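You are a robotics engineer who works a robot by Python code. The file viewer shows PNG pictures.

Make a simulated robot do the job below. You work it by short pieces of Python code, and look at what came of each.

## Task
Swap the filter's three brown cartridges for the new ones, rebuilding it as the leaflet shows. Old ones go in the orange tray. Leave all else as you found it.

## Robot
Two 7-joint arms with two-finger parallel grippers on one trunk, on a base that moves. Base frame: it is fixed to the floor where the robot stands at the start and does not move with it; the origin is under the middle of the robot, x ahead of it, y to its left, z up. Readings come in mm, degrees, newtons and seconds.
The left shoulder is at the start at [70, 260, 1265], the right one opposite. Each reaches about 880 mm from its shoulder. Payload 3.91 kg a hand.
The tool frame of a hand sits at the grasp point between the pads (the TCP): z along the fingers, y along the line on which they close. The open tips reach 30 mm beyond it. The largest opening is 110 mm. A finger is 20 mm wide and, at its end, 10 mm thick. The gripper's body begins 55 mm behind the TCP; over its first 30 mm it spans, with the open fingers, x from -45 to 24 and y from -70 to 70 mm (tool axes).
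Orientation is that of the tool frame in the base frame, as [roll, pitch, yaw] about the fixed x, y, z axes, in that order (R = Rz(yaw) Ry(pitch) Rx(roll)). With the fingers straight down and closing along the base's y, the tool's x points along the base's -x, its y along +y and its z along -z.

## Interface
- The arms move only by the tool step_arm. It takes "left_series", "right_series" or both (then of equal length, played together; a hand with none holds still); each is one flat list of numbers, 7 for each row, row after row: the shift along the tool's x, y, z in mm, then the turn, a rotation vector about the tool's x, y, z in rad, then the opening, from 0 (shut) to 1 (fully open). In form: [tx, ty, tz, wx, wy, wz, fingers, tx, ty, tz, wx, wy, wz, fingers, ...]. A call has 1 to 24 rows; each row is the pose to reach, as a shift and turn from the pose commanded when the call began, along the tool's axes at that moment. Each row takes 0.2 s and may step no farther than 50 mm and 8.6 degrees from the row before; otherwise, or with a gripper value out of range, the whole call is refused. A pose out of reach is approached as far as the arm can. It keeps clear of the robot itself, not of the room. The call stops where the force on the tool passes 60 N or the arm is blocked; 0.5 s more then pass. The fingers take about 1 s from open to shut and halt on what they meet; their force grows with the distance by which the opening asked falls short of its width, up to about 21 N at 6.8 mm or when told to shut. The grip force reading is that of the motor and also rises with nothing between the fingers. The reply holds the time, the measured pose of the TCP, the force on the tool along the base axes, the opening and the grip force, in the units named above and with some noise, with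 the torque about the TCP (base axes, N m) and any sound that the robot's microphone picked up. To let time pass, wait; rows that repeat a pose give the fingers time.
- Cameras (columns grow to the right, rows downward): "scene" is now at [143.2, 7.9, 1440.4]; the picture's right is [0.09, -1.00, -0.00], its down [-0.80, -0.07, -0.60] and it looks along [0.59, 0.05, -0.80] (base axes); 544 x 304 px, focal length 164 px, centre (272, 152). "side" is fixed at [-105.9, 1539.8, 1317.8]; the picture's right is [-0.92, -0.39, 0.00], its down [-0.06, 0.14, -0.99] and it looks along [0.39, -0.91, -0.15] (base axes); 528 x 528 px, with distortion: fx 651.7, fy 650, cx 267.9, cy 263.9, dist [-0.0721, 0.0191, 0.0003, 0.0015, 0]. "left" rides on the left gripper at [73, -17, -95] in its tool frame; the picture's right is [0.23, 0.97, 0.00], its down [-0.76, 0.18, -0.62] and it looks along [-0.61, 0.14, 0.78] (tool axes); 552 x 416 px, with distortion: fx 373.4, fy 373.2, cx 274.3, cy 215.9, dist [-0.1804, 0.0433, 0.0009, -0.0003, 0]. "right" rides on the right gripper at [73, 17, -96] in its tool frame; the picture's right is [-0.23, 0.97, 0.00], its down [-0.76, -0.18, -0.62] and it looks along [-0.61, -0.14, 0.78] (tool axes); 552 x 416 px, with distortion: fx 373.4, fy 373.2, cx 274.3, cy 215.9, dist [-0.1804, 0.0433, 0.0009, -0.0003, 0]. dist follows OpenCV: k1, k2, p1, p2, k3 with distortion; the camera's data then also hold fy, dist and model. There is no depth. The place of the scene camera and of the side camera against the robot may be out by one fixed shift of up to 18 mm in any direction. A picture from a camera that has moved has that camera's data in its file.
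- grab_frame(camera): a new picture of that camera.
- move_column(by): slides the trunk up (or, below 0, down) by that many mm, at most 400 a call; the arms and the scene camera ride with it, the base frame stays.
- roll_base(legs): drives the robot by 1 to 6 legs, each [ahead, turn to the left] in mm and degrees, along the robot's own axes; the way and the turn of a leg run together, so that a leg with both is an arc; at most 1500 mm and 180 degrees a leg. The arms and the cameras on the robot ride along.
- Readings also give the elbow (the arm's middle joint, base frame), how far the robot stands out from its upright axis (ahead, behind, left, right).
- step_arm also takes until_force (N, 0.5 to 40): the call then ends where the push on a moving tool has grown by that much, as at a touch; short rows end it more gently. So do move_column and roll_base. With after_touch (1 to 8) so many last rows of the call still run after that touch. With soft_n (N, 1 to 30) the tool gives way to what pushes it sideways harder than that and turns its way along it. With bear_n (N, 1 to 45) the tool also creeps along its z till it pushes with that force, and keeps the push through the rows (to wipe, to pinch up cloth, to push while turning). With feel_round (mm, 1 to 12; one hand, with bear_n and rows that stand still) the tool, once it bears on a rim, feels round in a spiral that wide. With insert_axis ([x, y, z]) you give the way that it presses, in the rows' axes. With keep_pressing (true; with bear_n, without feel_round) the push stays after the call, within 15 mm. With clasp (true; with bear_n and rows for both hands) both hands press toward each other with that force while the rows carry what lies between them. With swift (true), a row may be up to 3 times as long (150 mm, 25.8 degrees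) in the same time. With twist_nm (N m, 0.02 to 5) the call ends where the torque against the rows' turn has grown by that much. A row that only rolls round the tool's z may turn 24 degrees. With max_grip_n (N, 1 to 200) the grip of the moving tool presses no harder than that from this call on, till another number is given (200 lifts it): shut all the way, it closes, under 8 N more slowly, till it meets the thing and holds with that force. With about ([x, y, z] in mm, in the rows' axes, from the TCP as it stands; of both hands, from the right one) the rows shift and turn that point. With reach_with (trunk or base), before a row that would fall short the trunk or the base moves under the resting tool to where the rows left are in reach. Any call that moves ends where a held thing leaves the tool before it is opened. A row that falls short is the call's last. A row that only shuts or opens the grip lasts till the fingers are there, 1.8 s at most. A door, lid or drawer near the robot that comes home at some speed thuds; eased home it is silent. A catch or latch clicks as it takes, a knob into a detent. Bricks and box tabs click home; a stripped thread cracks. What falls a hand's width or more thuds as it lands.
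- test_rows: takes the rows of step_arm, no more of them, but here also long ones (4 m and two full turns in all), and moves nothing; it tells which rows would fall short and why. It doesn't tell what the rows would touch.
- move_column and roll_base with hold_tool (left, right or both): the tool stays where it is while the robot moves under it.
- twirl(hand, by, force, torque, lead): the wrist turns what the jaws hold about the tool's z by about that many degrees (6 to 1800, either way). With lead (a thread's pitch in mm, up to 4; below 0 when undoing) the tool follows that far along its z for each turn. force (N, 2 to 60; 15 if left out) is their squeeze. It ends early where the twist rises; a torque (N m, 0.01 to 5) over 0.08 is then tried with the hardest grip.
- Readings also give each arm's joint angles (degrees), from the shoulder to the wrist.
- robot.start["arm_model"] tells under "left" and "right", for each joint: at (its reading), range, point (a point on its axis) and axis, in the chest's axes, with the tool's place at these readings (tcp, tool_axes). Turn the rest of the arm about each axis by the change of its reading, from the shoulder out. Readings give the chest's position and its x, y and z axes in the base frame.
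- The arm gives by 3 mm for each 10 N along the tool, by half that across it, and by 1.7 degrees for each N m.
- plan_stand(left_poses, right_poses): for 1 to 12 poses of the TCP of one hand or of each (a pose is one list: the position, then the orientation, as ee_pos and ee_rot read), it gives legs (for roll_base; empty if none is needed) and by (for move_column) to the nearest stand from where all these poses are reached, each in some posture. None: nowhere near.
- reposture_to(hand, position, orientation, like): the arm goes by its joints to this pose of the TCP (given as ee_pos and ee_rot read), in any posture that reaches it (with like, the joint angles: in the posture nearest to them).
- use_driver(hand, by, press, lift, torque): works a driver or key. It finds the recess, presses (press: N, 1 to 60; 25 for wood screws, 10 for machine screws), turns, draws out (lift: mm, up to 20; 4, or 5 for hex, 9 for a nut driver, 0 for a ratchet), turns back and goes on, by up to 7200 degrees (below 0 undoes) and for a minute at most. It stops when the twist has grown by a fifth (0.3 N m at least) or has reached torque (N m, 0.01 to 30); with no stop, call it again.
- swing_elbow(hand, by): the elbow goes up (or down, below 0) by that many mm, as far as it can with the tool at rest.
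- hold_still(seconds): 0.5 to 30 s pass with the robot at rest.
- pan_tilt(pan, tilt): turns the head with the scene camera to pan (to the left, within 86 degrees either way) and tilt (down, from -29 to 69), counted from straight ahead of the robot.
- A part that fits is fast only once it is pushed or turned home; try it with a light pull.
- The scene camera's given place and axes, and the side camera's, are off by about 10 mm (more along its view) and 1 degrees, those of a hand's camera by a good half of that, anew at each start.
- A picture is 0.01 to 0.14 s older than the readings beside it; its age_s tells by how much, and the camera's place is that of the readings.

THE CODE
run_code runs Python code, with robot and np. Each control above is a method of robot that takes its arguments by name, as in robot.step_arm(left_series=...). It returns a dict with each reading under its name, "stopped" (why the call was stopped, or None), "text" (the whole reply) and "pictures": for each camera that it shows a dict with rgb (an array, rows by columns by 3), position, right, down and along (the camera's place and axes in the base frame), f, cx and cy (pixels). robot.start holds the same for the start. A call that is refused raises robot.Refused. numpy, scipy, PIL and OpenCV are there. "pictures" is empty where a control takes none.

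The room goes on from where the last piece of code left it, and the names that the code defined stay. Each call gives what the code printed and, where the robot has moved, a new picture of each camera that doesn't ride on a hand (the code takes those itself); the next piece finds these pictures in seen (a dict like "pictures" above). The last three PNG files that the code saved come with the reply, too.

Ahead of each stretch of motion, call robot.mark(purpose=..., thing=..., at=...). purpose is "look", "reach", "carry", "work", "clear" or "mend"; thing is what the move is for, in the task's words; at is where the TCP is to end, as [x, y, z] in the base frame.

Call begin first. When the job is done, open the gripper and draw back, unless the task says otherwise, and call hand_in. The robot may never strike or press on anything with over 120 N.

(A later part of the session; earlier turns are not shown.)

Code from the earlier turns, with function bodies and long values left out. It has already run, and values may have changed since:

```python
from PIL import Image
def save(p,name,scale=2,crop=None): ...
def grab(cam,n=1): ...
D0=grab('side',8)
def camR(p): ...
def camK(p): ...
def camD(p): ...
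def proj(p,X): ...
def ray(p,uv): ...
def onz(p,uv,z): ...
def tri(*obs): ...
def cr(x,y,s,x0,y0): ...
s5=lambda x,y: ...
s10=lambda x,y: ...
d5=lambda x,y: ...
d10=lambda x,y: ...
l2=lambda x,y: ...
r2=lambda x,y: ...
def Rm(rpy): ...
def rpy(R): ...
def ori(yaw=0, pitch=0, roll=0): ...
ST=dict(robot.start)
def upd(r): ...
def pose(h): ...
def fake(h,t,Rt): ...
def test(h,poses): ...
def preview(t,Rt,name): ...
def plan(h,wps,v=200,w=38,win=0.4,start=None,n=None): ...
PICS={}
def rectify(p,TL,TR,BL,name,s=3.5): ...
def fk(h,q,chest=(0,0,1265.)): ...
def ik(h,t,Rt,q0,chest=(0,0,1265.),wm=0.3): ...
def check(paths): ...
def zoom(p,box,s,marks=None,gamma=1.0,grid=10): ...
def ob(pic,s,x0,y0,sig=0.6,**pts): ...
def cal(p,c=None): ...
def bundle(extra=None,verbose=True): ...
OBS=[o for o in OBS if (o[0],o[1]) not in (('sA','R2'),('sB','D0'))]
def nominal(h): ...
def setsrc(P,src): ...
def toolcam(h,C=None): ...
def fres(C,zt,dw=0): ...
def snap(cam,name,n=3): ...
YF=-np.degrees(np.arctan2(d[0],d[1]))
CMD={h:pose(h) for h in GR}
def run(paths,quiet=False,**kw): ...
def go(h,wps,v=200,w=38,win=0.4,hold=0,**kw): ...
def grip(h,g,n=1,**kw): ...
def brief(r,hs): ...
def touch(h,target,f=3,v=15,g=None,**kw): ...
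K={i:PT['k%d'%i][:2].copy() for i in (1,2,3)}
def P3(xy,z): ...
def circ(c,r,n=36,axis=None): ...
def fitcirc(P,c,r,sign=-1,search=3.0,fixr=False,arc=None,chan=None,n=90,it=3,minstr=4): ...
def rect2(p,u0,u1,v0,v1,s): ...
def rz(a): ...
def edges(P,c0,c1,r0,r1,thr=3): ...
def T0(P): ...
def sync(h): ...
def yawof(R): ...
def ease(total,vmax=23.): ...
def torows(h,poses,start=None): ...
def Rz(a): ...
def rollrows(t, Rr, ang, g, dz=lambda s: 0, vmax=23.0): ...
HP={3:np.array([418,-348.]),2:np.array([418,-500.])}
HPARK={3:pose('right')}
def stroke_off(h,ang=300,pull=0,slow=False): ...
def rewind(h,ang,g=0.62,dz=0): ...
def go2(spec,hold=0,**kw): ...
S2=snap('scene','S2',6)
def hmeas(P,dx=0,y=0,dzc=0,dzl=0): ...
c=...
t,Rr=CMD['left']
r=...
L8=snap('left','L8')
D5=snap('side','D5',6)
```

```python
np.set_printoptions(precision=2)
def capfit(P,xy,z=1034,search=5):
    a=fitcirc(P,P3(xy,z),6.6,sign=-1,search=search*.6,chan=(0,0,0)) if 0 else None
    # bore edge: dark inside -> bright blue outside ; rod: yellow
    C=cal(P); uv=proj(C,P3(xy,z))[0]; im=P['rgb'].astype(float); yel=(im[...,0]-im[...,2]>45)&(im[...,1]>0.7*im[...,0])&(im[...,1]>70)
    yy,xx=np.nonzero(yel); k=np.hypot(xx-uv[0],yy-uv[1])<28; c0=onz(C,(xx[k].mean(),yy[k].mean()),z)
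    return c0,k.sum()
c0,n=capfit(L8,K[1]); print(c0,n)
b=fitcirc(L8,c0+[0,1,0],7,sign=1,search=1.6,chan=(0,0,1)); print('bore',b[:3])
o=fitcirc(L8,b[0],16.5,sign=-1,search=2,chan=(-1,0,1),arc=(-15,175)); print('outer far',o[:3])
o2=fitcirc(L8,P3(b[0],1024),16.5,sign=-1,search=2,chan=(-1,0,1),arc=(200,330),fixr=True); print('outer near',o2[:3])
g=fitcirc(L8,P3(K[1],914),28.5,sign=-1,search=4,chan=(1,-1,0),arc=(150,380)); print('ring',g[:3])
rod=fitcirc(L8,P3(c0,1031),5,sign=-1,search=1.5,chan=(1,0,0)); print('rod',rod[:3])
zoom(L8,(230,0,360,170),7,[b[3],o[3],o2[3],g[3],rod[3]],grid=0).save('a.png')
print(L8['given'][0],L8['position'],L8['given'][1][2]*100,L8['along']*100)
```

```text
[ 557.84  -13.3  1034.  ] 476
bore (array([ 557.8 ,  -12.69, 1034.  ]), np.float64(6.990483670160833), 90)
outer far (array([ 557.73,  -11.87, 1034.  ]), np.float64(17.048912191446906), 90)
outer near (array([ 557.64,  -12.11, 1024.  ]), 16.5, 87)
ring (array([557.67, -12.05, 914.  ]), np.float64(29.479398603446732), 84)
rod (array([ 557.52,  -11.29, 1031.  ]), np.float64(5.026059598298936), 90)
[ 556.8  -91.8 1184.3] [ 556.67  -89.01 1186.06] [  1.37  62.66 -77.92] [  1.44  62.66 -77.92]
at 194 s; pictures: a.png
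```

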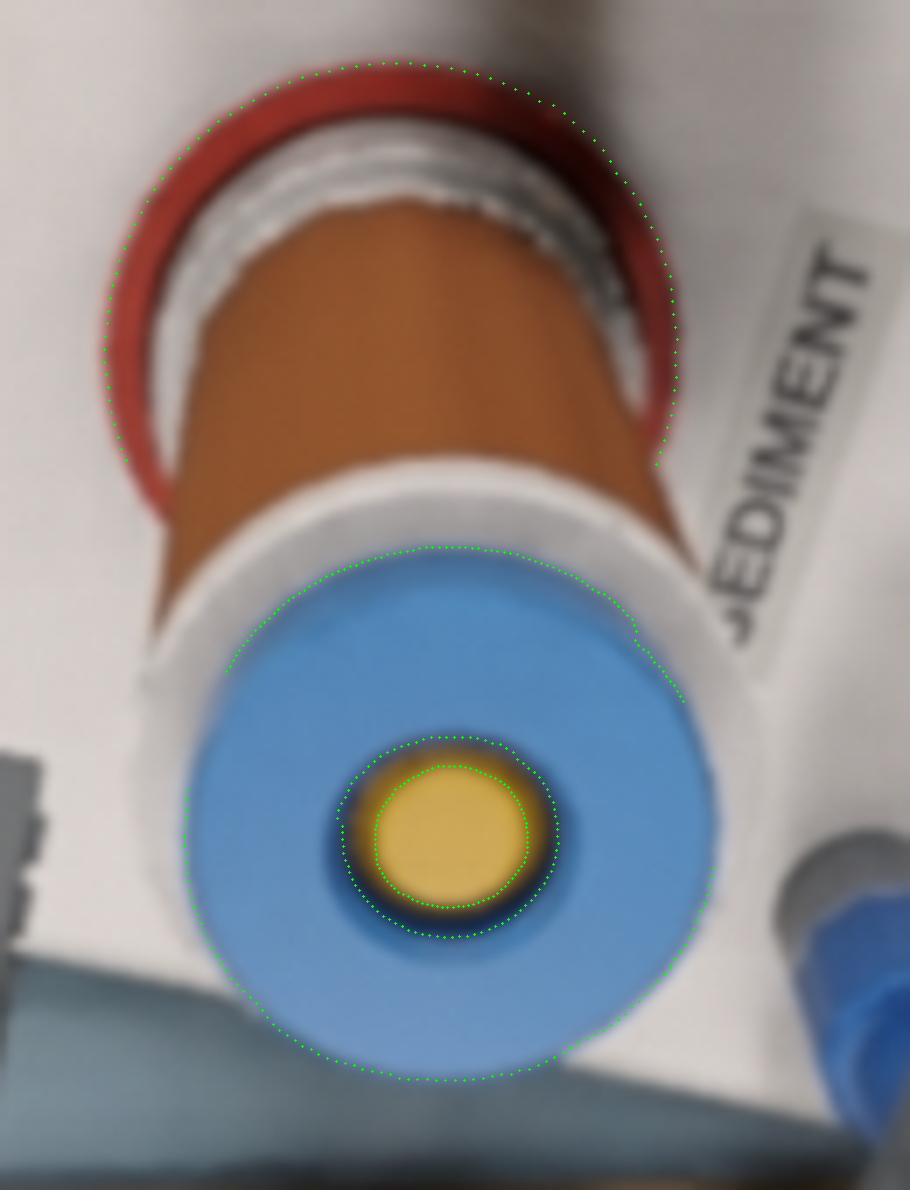

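```python
np.set_printoptions(precision=1)
sync('left'); c=np.array([557.7,-12.0])
r=go('left',[(P3(c,1055),ori(YF+90),0.42)],v=90,hold=1)
L9=snap('left','L9')
def capT(P,z,xy=(0,0),show=None):
    Q=T0(P); s=1 if P['cam']=='right' else -1
    c0,n=capfit(Q,xy,z)
    o=fitcirc(Q,c0+[1,0,0],17.0,sign=-1,search=2.5,chan=(-1,0,1),arc=(-13*s-70,-13*s+70),fixr=True)
    o2=fitcirc(Q,P3(o[0],z-10),16.6,sign=-1,search=2,chan=(-1,0,1),arc=(180-13*s-60,180-13*s+60),fixr=True)
    print('cap in T0: far',o[0].round(2),o[2],'near',o2[0].round(2),o2[2]); return Q,[o[3],o2[3]],o[0],o2[0]
Q,m,_,_=capT(L9,-21)
r=grip('left',0,2); L10=snap('left','L10'); CG={1:pose('left')}
robot.mark(purpose='work',thing='blue cap at SEDIMENT: pull it off',at=P3(c,1075).tolist())
t,Rr=CMD['left']; r=go('left',[(t+[0,0,5],None,0)],v=15,win=0.2,hold=2); L11=snap('left','L11')
Image.fromarray(np.hstack([np.array(zoom(p,(190,0,400,260),2.6,m if p is L9 else None,grid=0)) for p in (L9,L10,L11)])).save('a.png')
```

```text
left pos [ 557.6  -13.1 1052.6] rpy [-0.4  0.1 75.4] F [-0.2, 0.1, 0.1] M [-0.02, -0.01, 0.03] w 46.1 gf 0.0 q [ 116   -9 -126   78  -54   33 -105]
   t 195.0 cz 1259.5 stopped: None 
cap in T0: far [  0.8   0.2 -21. ] 89 near [  0.2   0.1 -31. ] 83
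left pos [ 557.4  -13.1 1052.6] rpy [-0.2  0.2 75.5] F [-0.5, 0.9, 0.6] M [0.05, 0.01, 0.03] w 39.4 gf 21.3 q [ 116   -9 -127   78  -54   33 -105]
   t 195.9 cz 1259.6 stopped: None 
left pos [ 556.5  -11.9 1058.6] rpy [-0.2  0.2 75.5] F [-0.3, 0.1, -1.2] M [0.02, 0.0, 0.0] w 39.4 gf 21.1 q [ 116   -9 -126   78  -54   34 -106]
   t 197.0 cz 1259.6 stopped: None
at 197 s; pictures: scene, side, a.png
```

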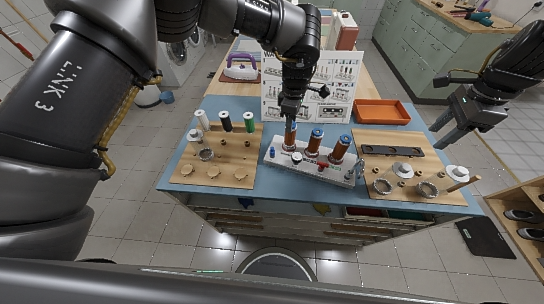

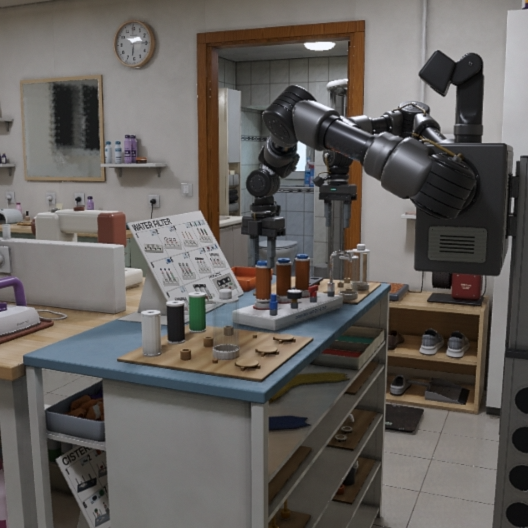

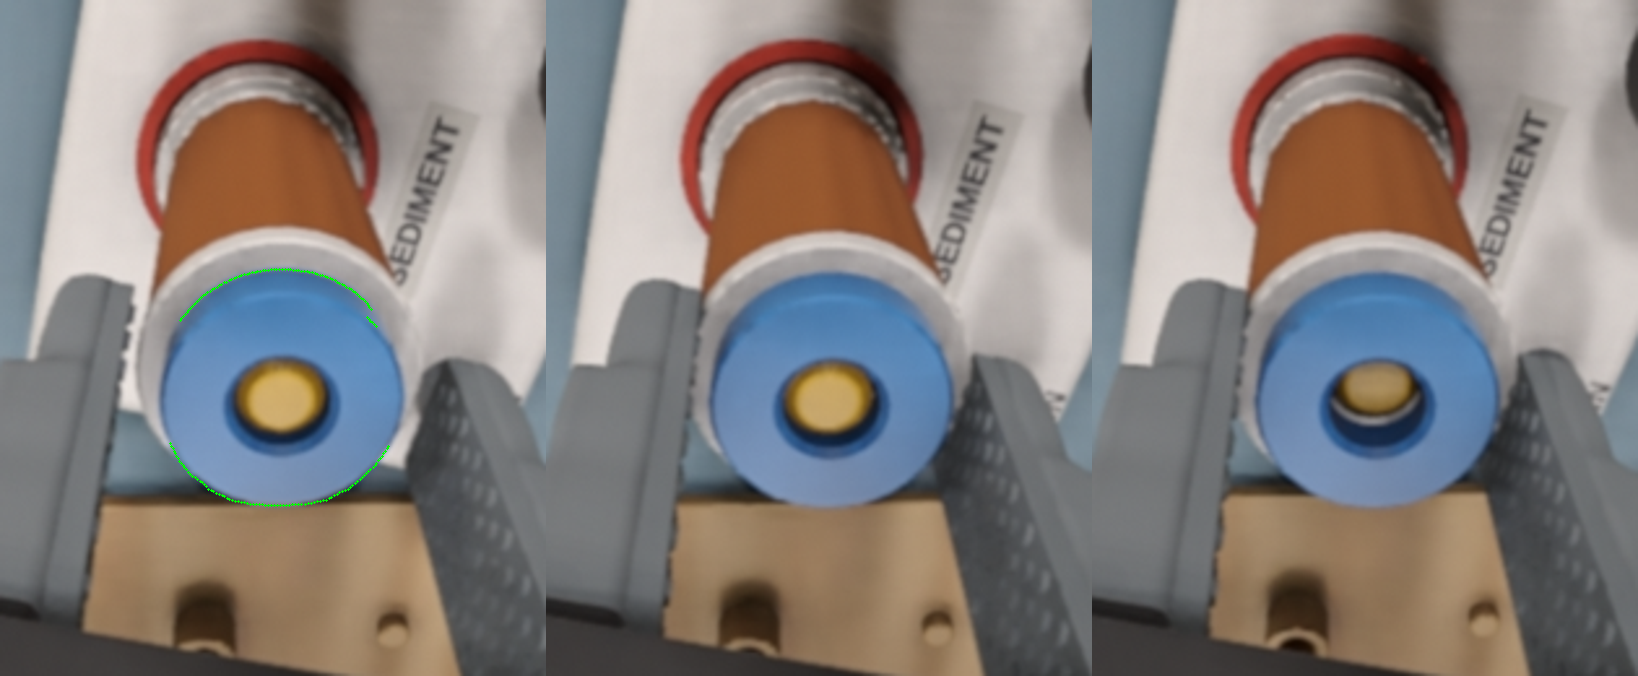

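```python
robot.mark(purpose='mend',thing='blue cap at SEDIMENT: grip it higher',at=(t+[0,0,3.5]).tolist())
r=run({'left':[(t+[0,0,2],Rr,0),(t,Rr,0),(t,Rr,0),(t,Rr,0.42),(t+[0,0,3.5],Rr,0.42),(t+[0,0,3.5],Rr,0.42)]})
L12=snap('left','L12'); Q,m,_,_=capT(L12,-24)
r=grip('left',0,2); L13=snap('left','L13'); CG={1:pose('left')}
Image.fromarray(np.hstack([np.array(zoom(p,(190,0,400,260),2.6,grid=0)) for p in (L9,L12,L13)])).save('a.png')
```

```text
left pos [ 557.2  -12.9 1057.4] rpy [-0.2  0.2 75.5] F [0.1, 0.4, 0.3] M [0.02, -0.03, 0.0] w 46.4 gf 0.0 q [ 116   -9 -126   77  -54   34 -106]
   t 198.8 cz 1259.6 stopped: None 
cap in T0: far [  0.9   0.  -24. ] 90 near [  0.6   0.1 -34. ] 83
left pos [ 557.3  -13.6 1057. ] rpy [-0.2  0.2 75.5] F [-1.2, -0.3, 0.5] M [0.04, -0.01, -0.02] w 39.4 gf 21.1 q [ 116   -9 -127   77  -54   34 -106]
   t 199.8 cz 1259.6 stopped: None
at 200 s; pictures: scene, side, a.png
```

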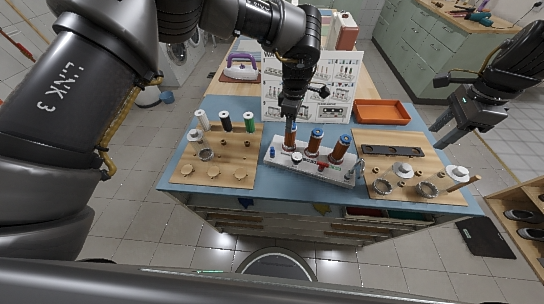

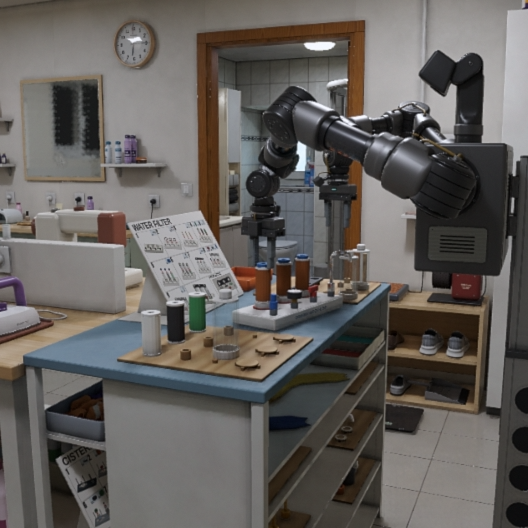

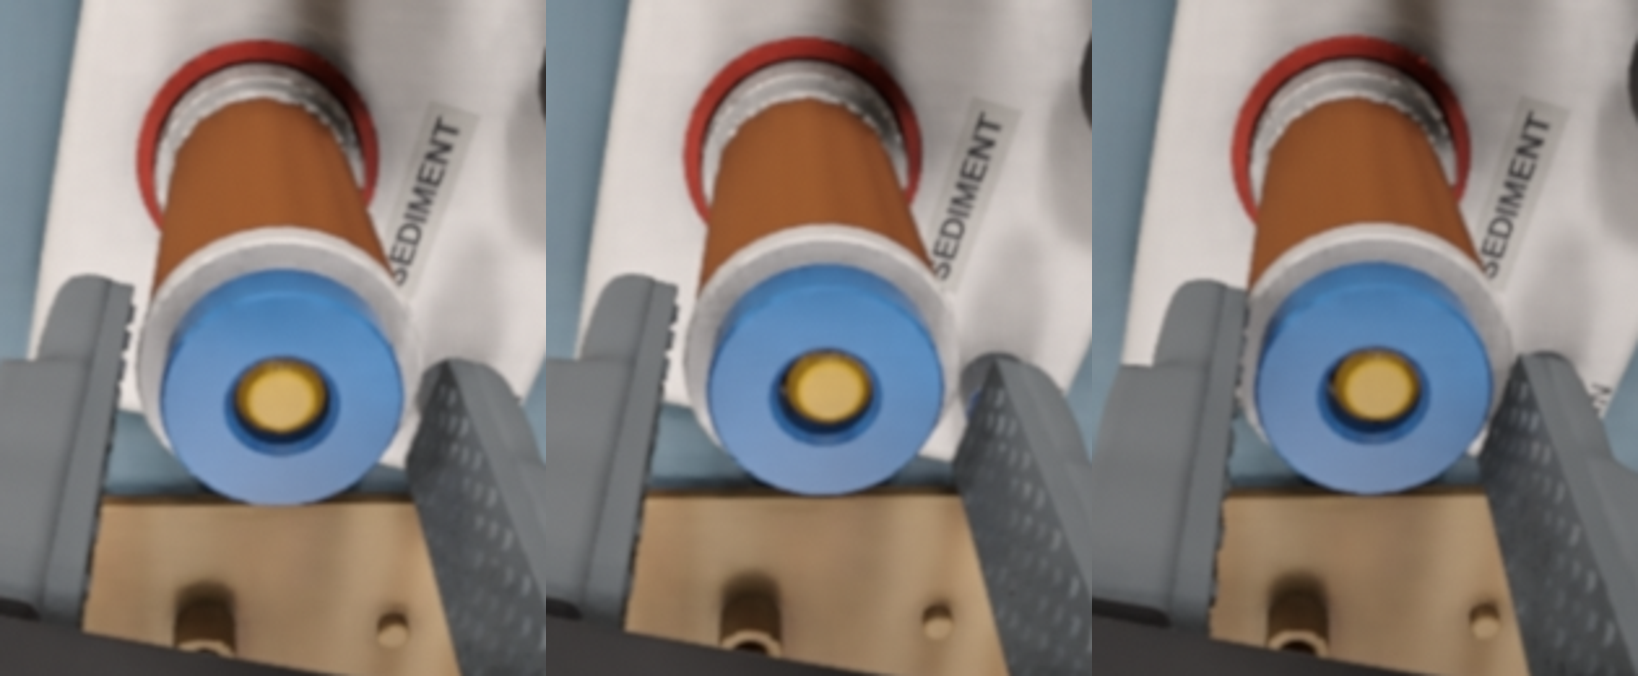

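```python
np.set_printoptions(precision=2)
for nm,zc in (('L8',None),('L9',-21),('L12',-24),('L13',-24)):
    P=PICS[nm]; Q=T0(P); z=zc if zc else -56.4
    c0,n=capfit(Q,(0,0),z)
    o=fitcirc(Q,c0+[1,0,0],17.0,sign=-1,search=2,chan=(-1,0,1),arc=(13-90,13+90))
    rim=fitcirc(Q,P3(o[0],z-14),20,sign=-1,search=1.5,chan=(0,0,1),arc=(193-65,193+65))
    g=fitcirc(Q,P3(o[0],z-120),29.4,sign=-1,search=3,chan=(1,-1,0),arc=(193-110,193+110))
    print(nm,'cap',o[0],round(o[1],2),'rim',rim[0],round(rim[1],2),'ring',g[0],round(g[1],2))
Q=T0(L13); w=L13['w']/2
mk=[proj(cal(Q),np.linspace([-10,s*w,-z],[10,s*w,-z],11)) for s in(-1,1) for z in(29,34)]+[proj(cal(Q),circ([.8,0,-34],20,72))]
zoom(Q,(200,70,400,230),7,mk,grid=0).save('a.png'); np.set_printoptions(precision=1)
```

```text
L8 cap [  2.33   0.74 -56.4 ] 17.03 rim [  2.36   0.85 -70.4 ] 21.44 ring [   1.76    0.14 -176.4 ] 29.48
L9 cap [  0.66   0.19 -21.  ] 17.13 rim [ -5.52  20.45 -35.  ] 37.4 ring [   0.25    0.8  -141.  ] 29.6
L12 cap [  1.07   0.1  -24.  ] 16.88 rim [  0.67   0.11 -38.  ] 21.13 ring [   0.02    0.6  -144.  ] 29.39
L13 cap [  0.82   0.31 -24.  ] 16.89 rim [  0.34   0.69 -38.  ] 21.14 ring [  -0.41    1.09 -144.  ] 29.52
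at 200 s; pictures: a.png
```

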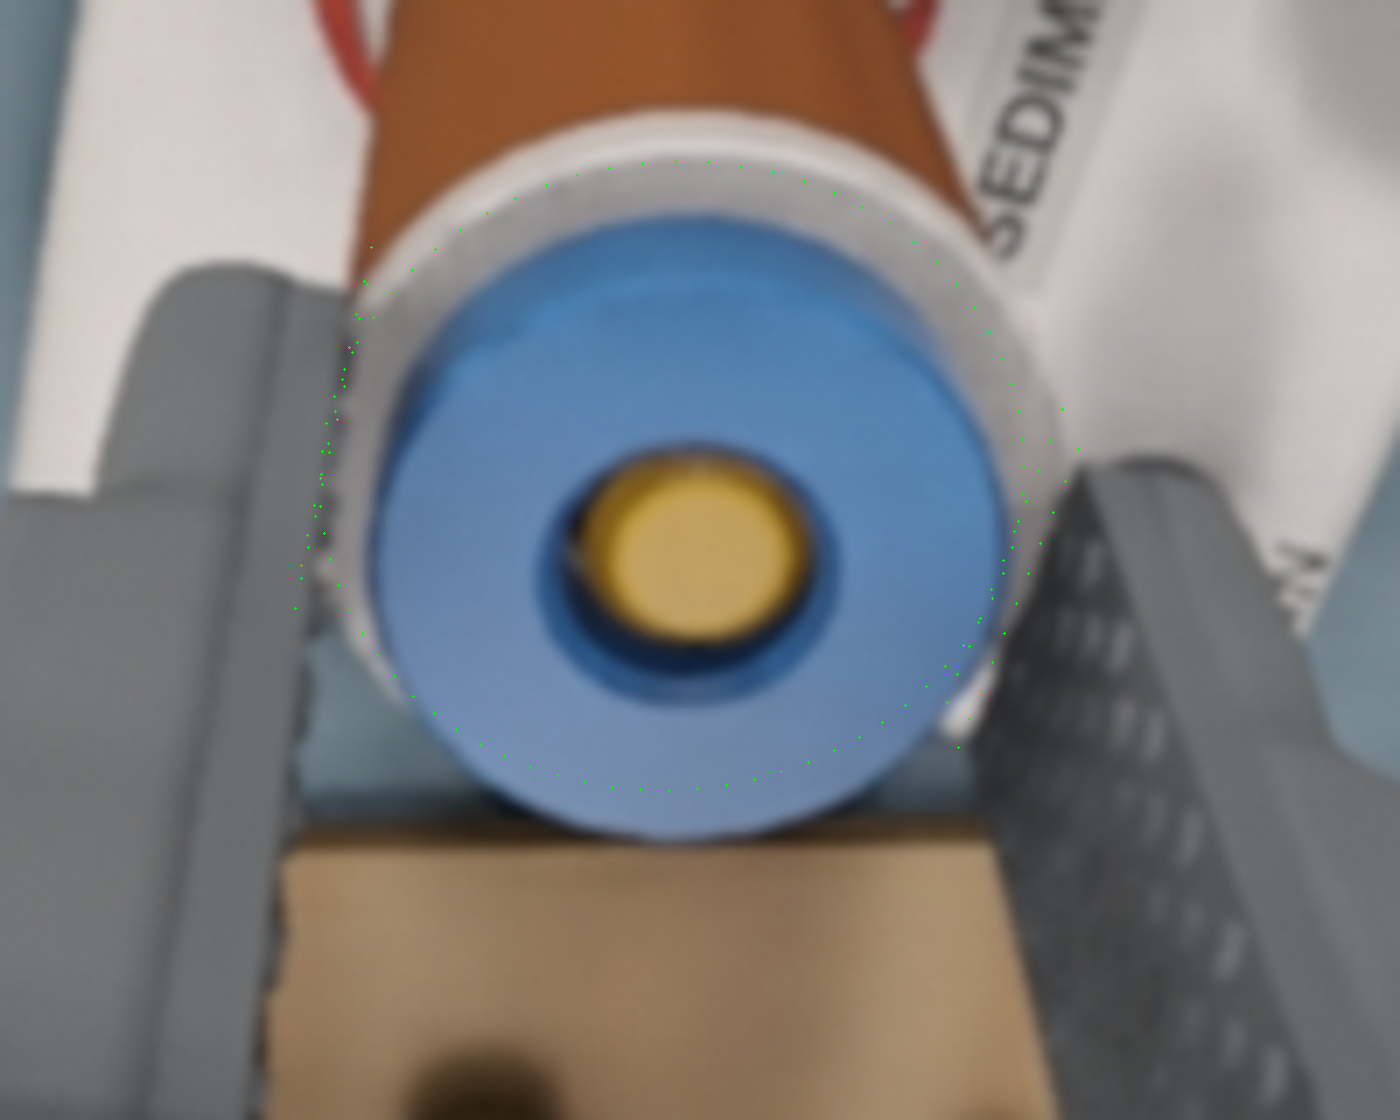

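```python
D6=snap('side','D6',10); t,Rt=pose('left'); w=ST['left_grip_width']/2
mk=[proj(cal(D6),t+Rt@np.array([x,s*w,29])) for s in(-1,1) for x in(-10,10)]
Image.fromarray(np.hstack([np.array(zoom(p,(243,240,288,285),18,m,gamma=.7)) for p,m in ((D5,None),(D6,mk))])).save('a.png')
Image.fromarray(np.hstack([np.array(zoom(p,(220,70,380,210),5,gamma=1,grid=0)) for p in (L10,L11)])).save('b.png')
```

```text
at 200 s; pictures: a.png, b.png
```

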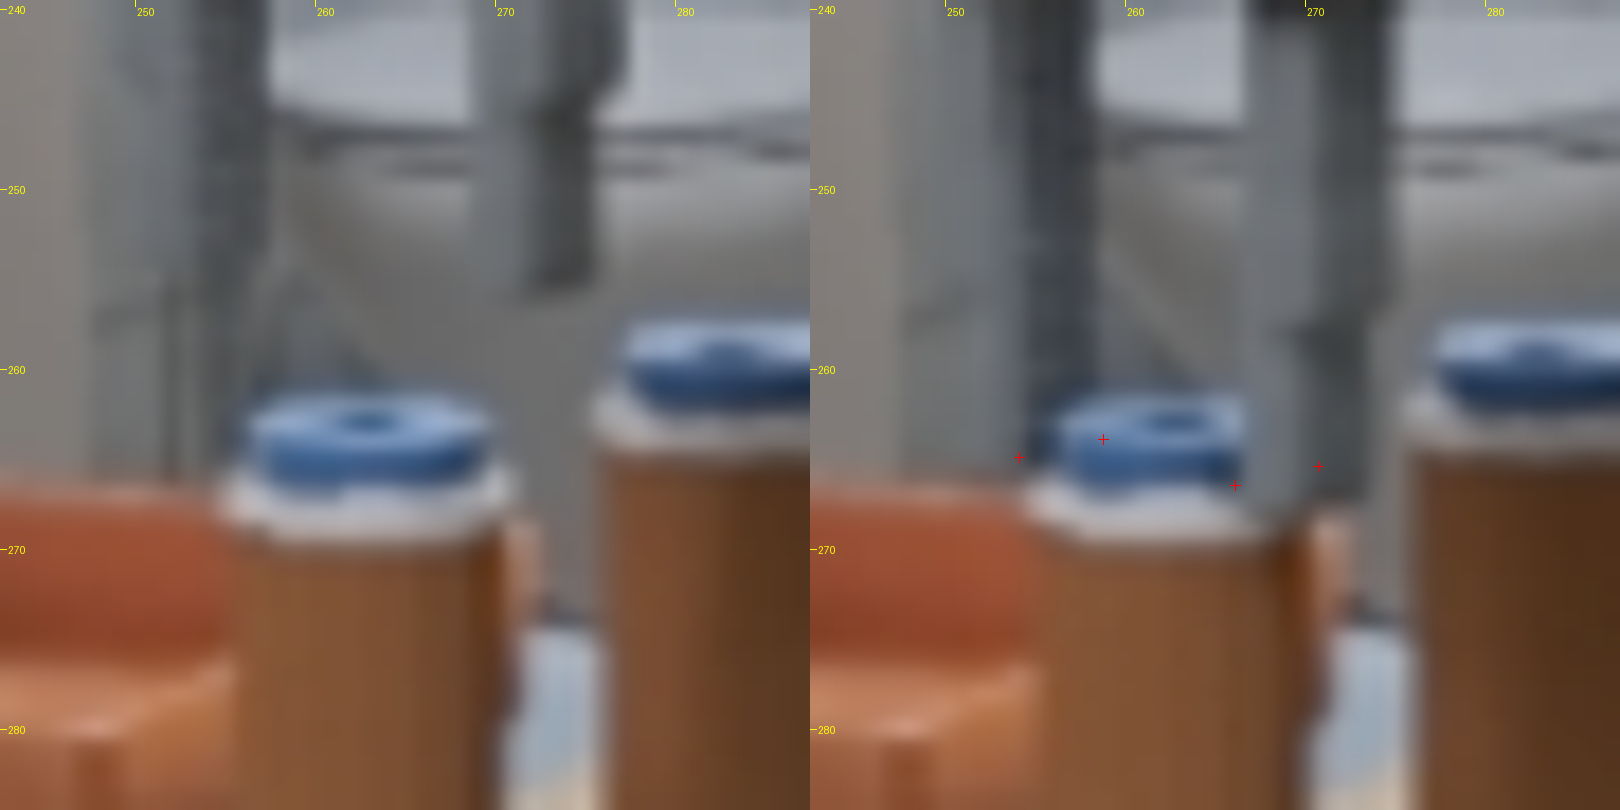

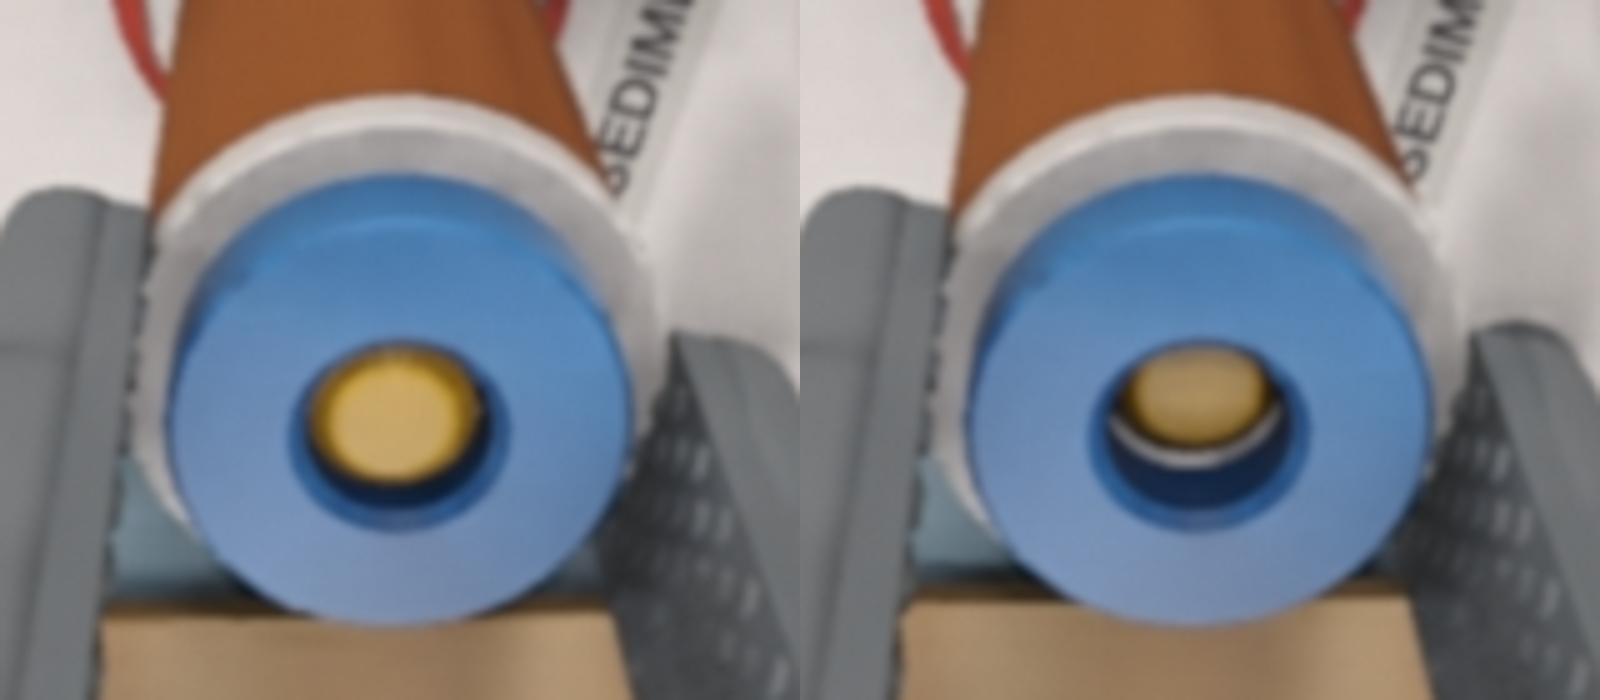

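```python
TIP=33.5
t,Rr=CMD['left']; print(t)
r=run({'left':[(t,Rr,0.41),(t+[0,0,3],Rr,0.41),(t+[0,0,3],Rr,0.41),(t+[0,0,3],Rr,0),(t+[0,0,3],Rr,0)]})
L14=snap('left','L14'); CG={1:pose('left')}; Q,m,_,_=capT(L14,-27)
zoom(L14,(190,0,400,260),3,grid=0).save('a.png')
```

```text
[ 557.4  -13.  1057.1]
left pos [ 558.4  -12.5 1060.4] rpy [-0.2  0.2 75.5] F [0.2, 0.4, 0.8] M [-0.01, -0.04, -0.01] w 31.7 gf 21.0 q [ 116   -9 -126   77  -55   34 -106]
   t 201.5 cz 1259.6 stopped: None 
cap in T0: far [  0.8   0.9 -27. ] 83 near [  0.2   0.8 -37. ] 86
at 202 s; pictures: scene, side, a.png
```

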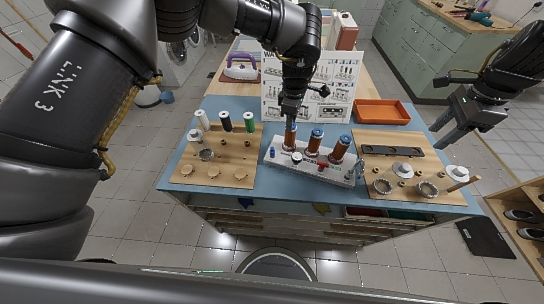

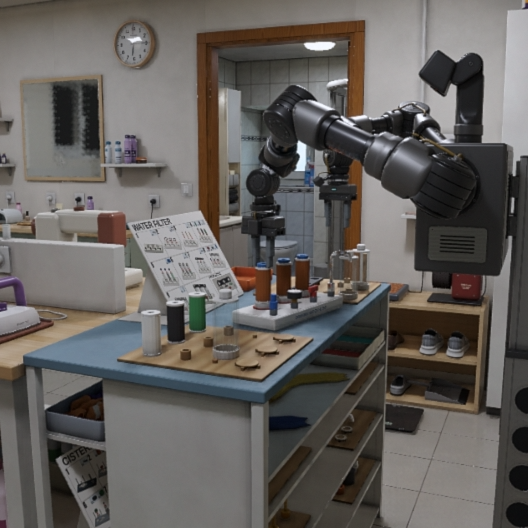

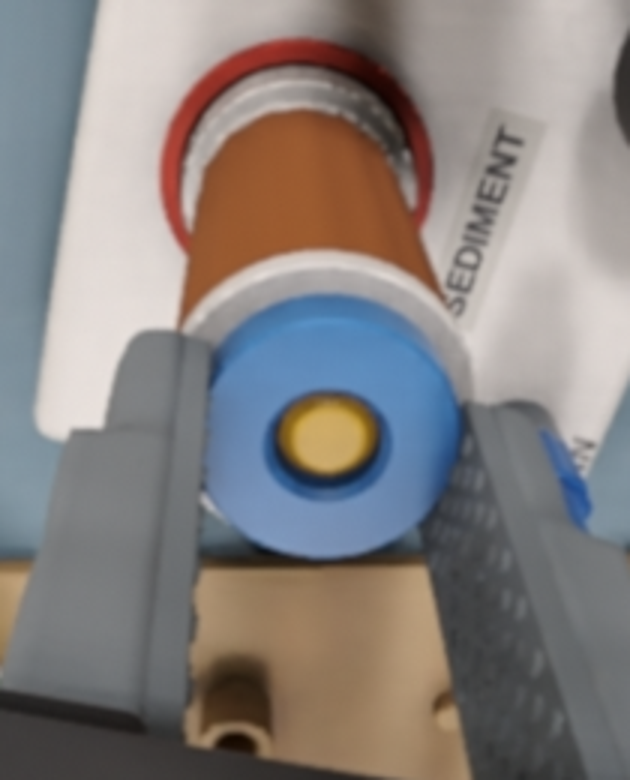

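```python
CP={1:np.array([505,205.]),3:np.array([655,-345.]),2:np.array([655,-420.])}
robot.mark(purpose='carry',thing='blue cap from SEDIMENT to the left board',at=P3(CP[1],919).tolist())
t,Rr=CMD['left']
r=go('left',[(t+[0,0,12],None,0,40),(t+[0,0,40],None,0,120),([520,160,1060],ori(88),0),(P3(CP[1],990),ori(90),0),(P3(CP[1],929),None,0,140)],v=220)
r=touch('left',P3(CP[1],912),2.0,12); CPARK={1:pose('left')}
L15=snap('left','L15'); zoom(L15,(0,0,552,416),2,grid=0).save('a.png')
```

```text
left pos [505.1 204.9 929.6] rpy [ 0.2  0.2 89.5] F [0.6, -0.6, -0.7] M [-0.06, -0.02, 0.02] w 31.7 gf 21.3 q [ 103   23 -127  105  -56    4 -102]
   t 204.6 cz 1259.2 stopped: None 
left pos [505.7 204.9 920.4] rpy [ 0.2  0.2 89.4] F [-0.7, -0.3, -0.2] M [0.02, 0.02, -0.05] w 31.7 gf 21.2 q [ 102   23 -127  104  -56    3 -102]
   t 206.5 cz 1259.1 stopped: stopped in row 7 (left hand): the force on the tool changed by as much as was asked; the commanded pose now lies on the row's line, as far along as the tool got ["stopped in row 7 (left hand): the force on the tool changed by as much as was asked; the commanded pose now lies on the row's line, as far along as the tool got"]
at 206 s; pictures: scene, side, a.png
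```

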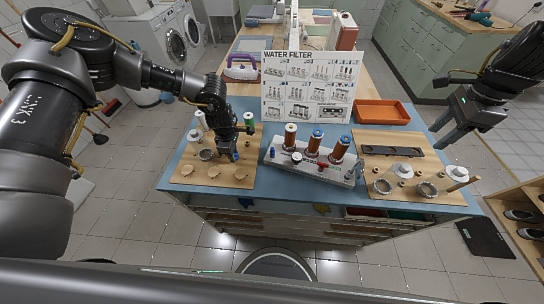

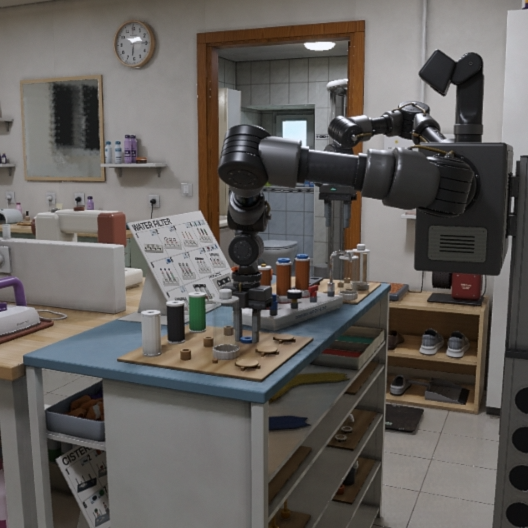

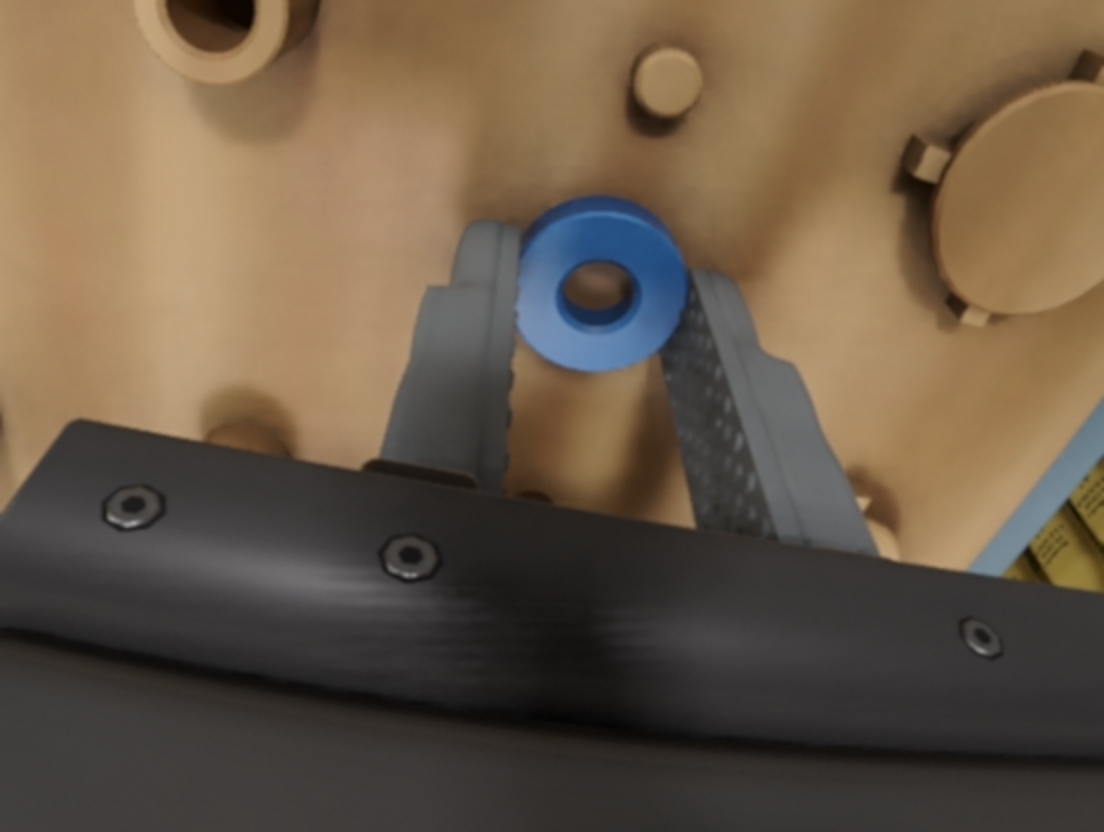

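```python
NC={}
for k,uv in (('cW',(198.3,113.3)),('cK',(223.3,114.3)),('cG',(248.3,115.2))):
    X,e=tri((cal(S2),uv),(cal(D0),[o[2] for o in OBS if o[0]==k][0])); NC[k]=X; print(k,X,e)
robot.mark(purpose='clear',thing='blue cap from SEDIMENT',at=P3(CP[1],1000).tolist())
r=grip('left',0.42,quiet=True); L16=snap('left','L16')
robot.mark(purpose='reach',thing='blue cap at RESIN',at=P3(K[3],1060).tolist())
K[3]=np.array([511.3,-194.]); t,Rr=CMD['left']
r=go2({'left':(([(t+[0,0,60],None,0.42,150),([560,230,1075],ori(100),0.55),(P3(NC['cW'],1050),ori(110),0.6)],),{}),'right':(([(P3(K[3]+[-8,-40],1110),ori(YF-90),0.45),(P3(K[3],1095),None,0.45)],),{})},hold=1)
R33=snap('right','R33'); L17=snap('left','L17')
def capW(P,xy,z=1034):
    c0,n=capfit(P,xy,z); d=c0[:2]-cal(P)['position'][:2]; a=np.degrees(np.arctan2(d[1],d[0]))
    o=fitcirc(P,c0+P3(d/np.linalg.norm(d),0),17.0,sign=-1,search=2.5,chan=(-1,0,1),arc=(a-85,a+85),fixr=True)
    o2=fitcirc(P,P3(o[0],z-10),16.6,sign=-1,search=2,chan=(-1,0,1),arc=(a+120,a+240),fixr=True)
    g=fitcirc(P,P3(o[0],914),29.45,sign=-1,search=3,chan=(1,-1,0),arc=(a+80,a+280),fixr=True)
    print('cap far',o[0].round(2),o[2],'near',o2[0].round(2),o2[2],'ring',g[0].round(2),g[2]); return (o[0]+o2[0])[:2]/2,[o[3],o2[3],g[3]]
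c,m=capW(R33,K[3]); zoom(R33,(0,0,552,416),2,m,grid=0).save('a.png'); zoom(L17,(0,0,552,416),2,[proj(cal(L17),NC['cW'])],grid=0).save('b.png')
```

```text
cW [655.3 375.3 979.9] [0.5 0.5]
cK [658.  267.2 978.9] [0.5 0.5]
cG [659.3 159.9 979. ] [0.2 0.2]
left pos [ 654.2  377.8 1050. ] rpy [ -0.1  -0.1 110.2] F [-0.1, -0.3, -0.6] M [-0.02, 0.01, 0.01] w 65.7 gf 0.1 q [ 110   25 -134   58  -68   34 -126]
right pos [ 512.7 -195.1 1093.9] rpy [  -0.1    0.  -105. ] F [0.4, -0.2, 0.4] M [0.01, -0.02, 0.0] w 49.6 gf 0.0 q [ 120   24 -119  107  -67   22  -85]
   t 209.8 cz 1259.1 stopped: None 
cap far [ 511.5 -196.3 1034. ] 90 near [ 511.2 -196.4 1024. ] 90 ring [ 511.3 -196.4  914. ] 90
at 210 s; pictures: scene, side, a.png, b.png
```

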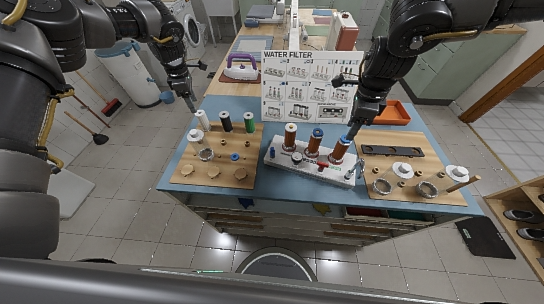

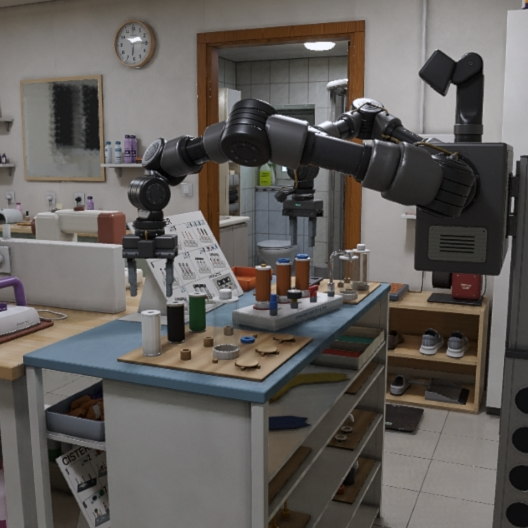

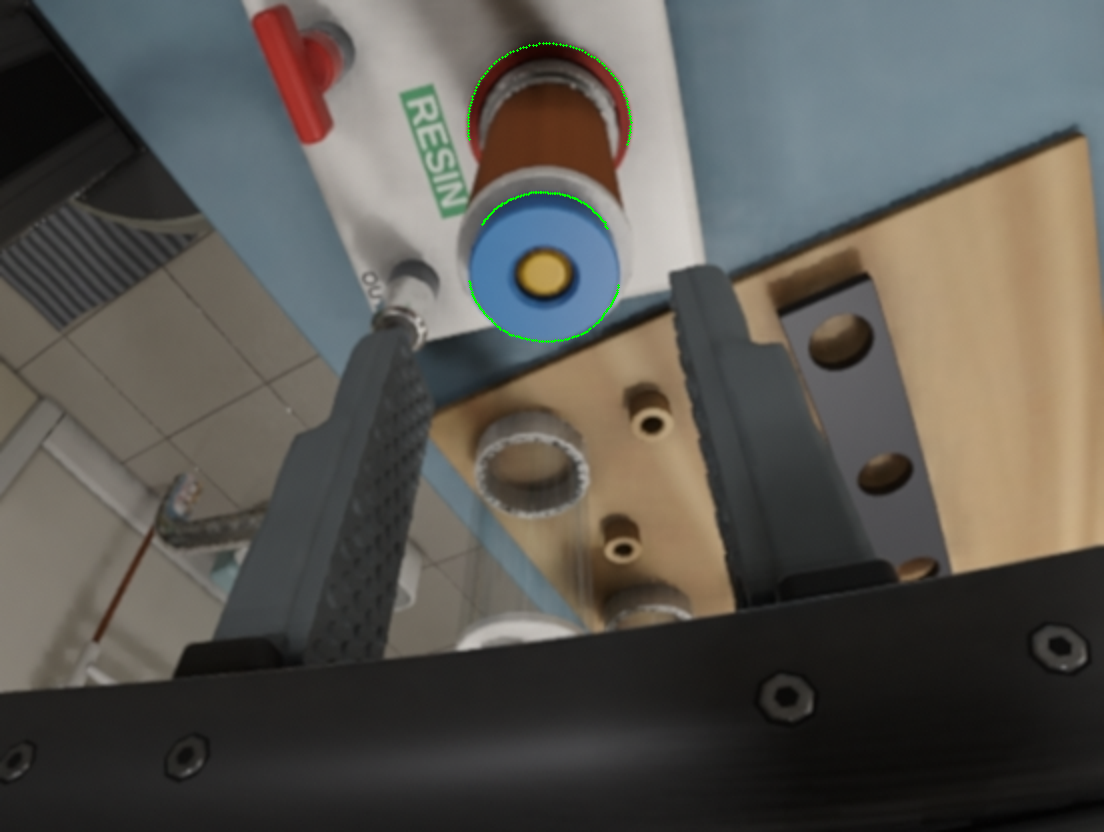

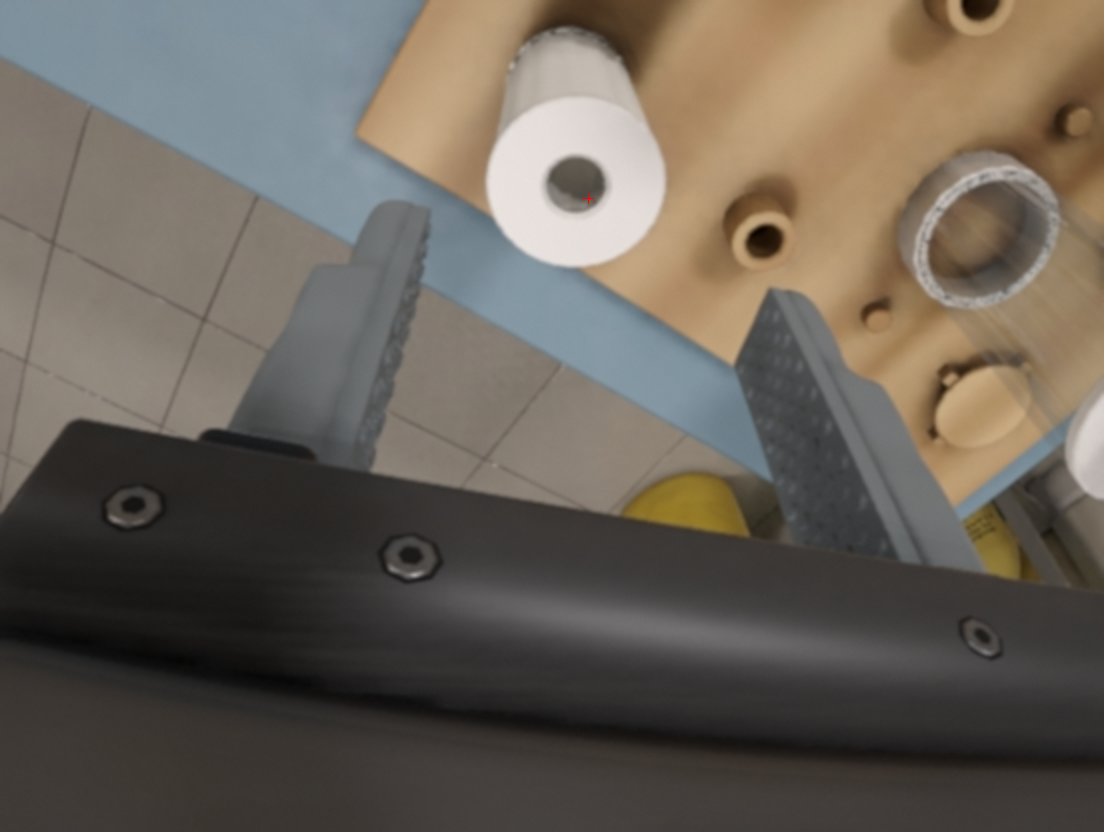

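```python
def takecap(h,i,c,Rr,z=1060):
    sync(h); r=go(h,[(P3(c,z),Rr,0.41)],v=90,hold=1)
    P=snap(h,'capg%d'%i); capT(P,-26.5)
    r=grip(h,0,2); CG[i]=pose(h); P=snap(h,'caph%d'%i); capT(P,-26.5)
    return r[h+'_grip_width']
w=takecap('right',3,c,ori(YF-90))
if w<35:
    robot.mark(purpose='carry',thing='blue cap from RESIN to the right board',at=P3(CP[3],919).tolist())
    t,Rr=CMD['right']
    r=go('right',[(t+[0,0,12],None,0,40),(t+[0,0,40],None,0,120),([620,-300,1070],ori(-110),0),(P3(CP[3],990),ori(-115),0),(P3(CP[3],930),None,0,140)],v=220)
    r=touch('right',P3(CP[3],912),2.0,12); CPARK[3]=pose('right')
R34=snap('right','R34'); zoom(R34,(0,0,552,416),2,grid=0).save('a.png')
```

```text
right pos [ 511.5 -194.6 1060.5] rpy [  -0.2   -0.1 -104.6] F [0.3, 0.0, -0.4] M [0.0, 0.02, -0.03] w 45.4 gf 0.2 q [ 117   24 -121  108  -65   18  -84]
   t 211.0 cz 1260.9 stopped: None 
cap in T0: far [  1.4  -0.4 -26.5] 90 near [  1.6  -0.5 -36.5] 87
right pos [ 511.1 -194.6 1060.4] rpy [  -0.2   -0.1 -104.6] F [0.2, 0.2, 0.6] M [0.02, -0.02, 0.0] w 31.5 gf 20.9 q [ 117   24 -121  108  -65   18  -84]
   t 211.7 cz 1260.9 stopped: None 
cap in T0: far [  1.4  -0.7 -26.5] 90 near [  1.5  -0.9 -36.5] 85
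right pos [ 655.1 -344.7  929.9] rpy [   0.4    0.2 -115.1] F [0.1, -0.2, 0.0] M [-0.02, 0.0, 0.0] w 31.5 gf 20.9 q [  96   23 -126   56  -63   23 -119]
   t 214.7 cz 1257.7 stopped: None 
right pos [ 655.5 -343.7  920.5] rpy [   0.4    0.3 -115. ] F [0.5, 0.8, 0.0] M [-0.01, -0.01, 0.0] w 31.5 gf 21.0 q [  95   23 -126   55  -62   22 -119]
   t 216.6 cz 1257.6 stopped: stopped in row 7 (right hand): the force on the tool changed by as much as was asked; the commanded pose now lies on the row's line, as far along as the tool got ["stopped in row 7 (right hand): the force on the tool changed by as much as was asked; the commanded pose now lies on the row's line, as far along as the tool got"]
at 217 s; pictures: scene, side, a.png
```

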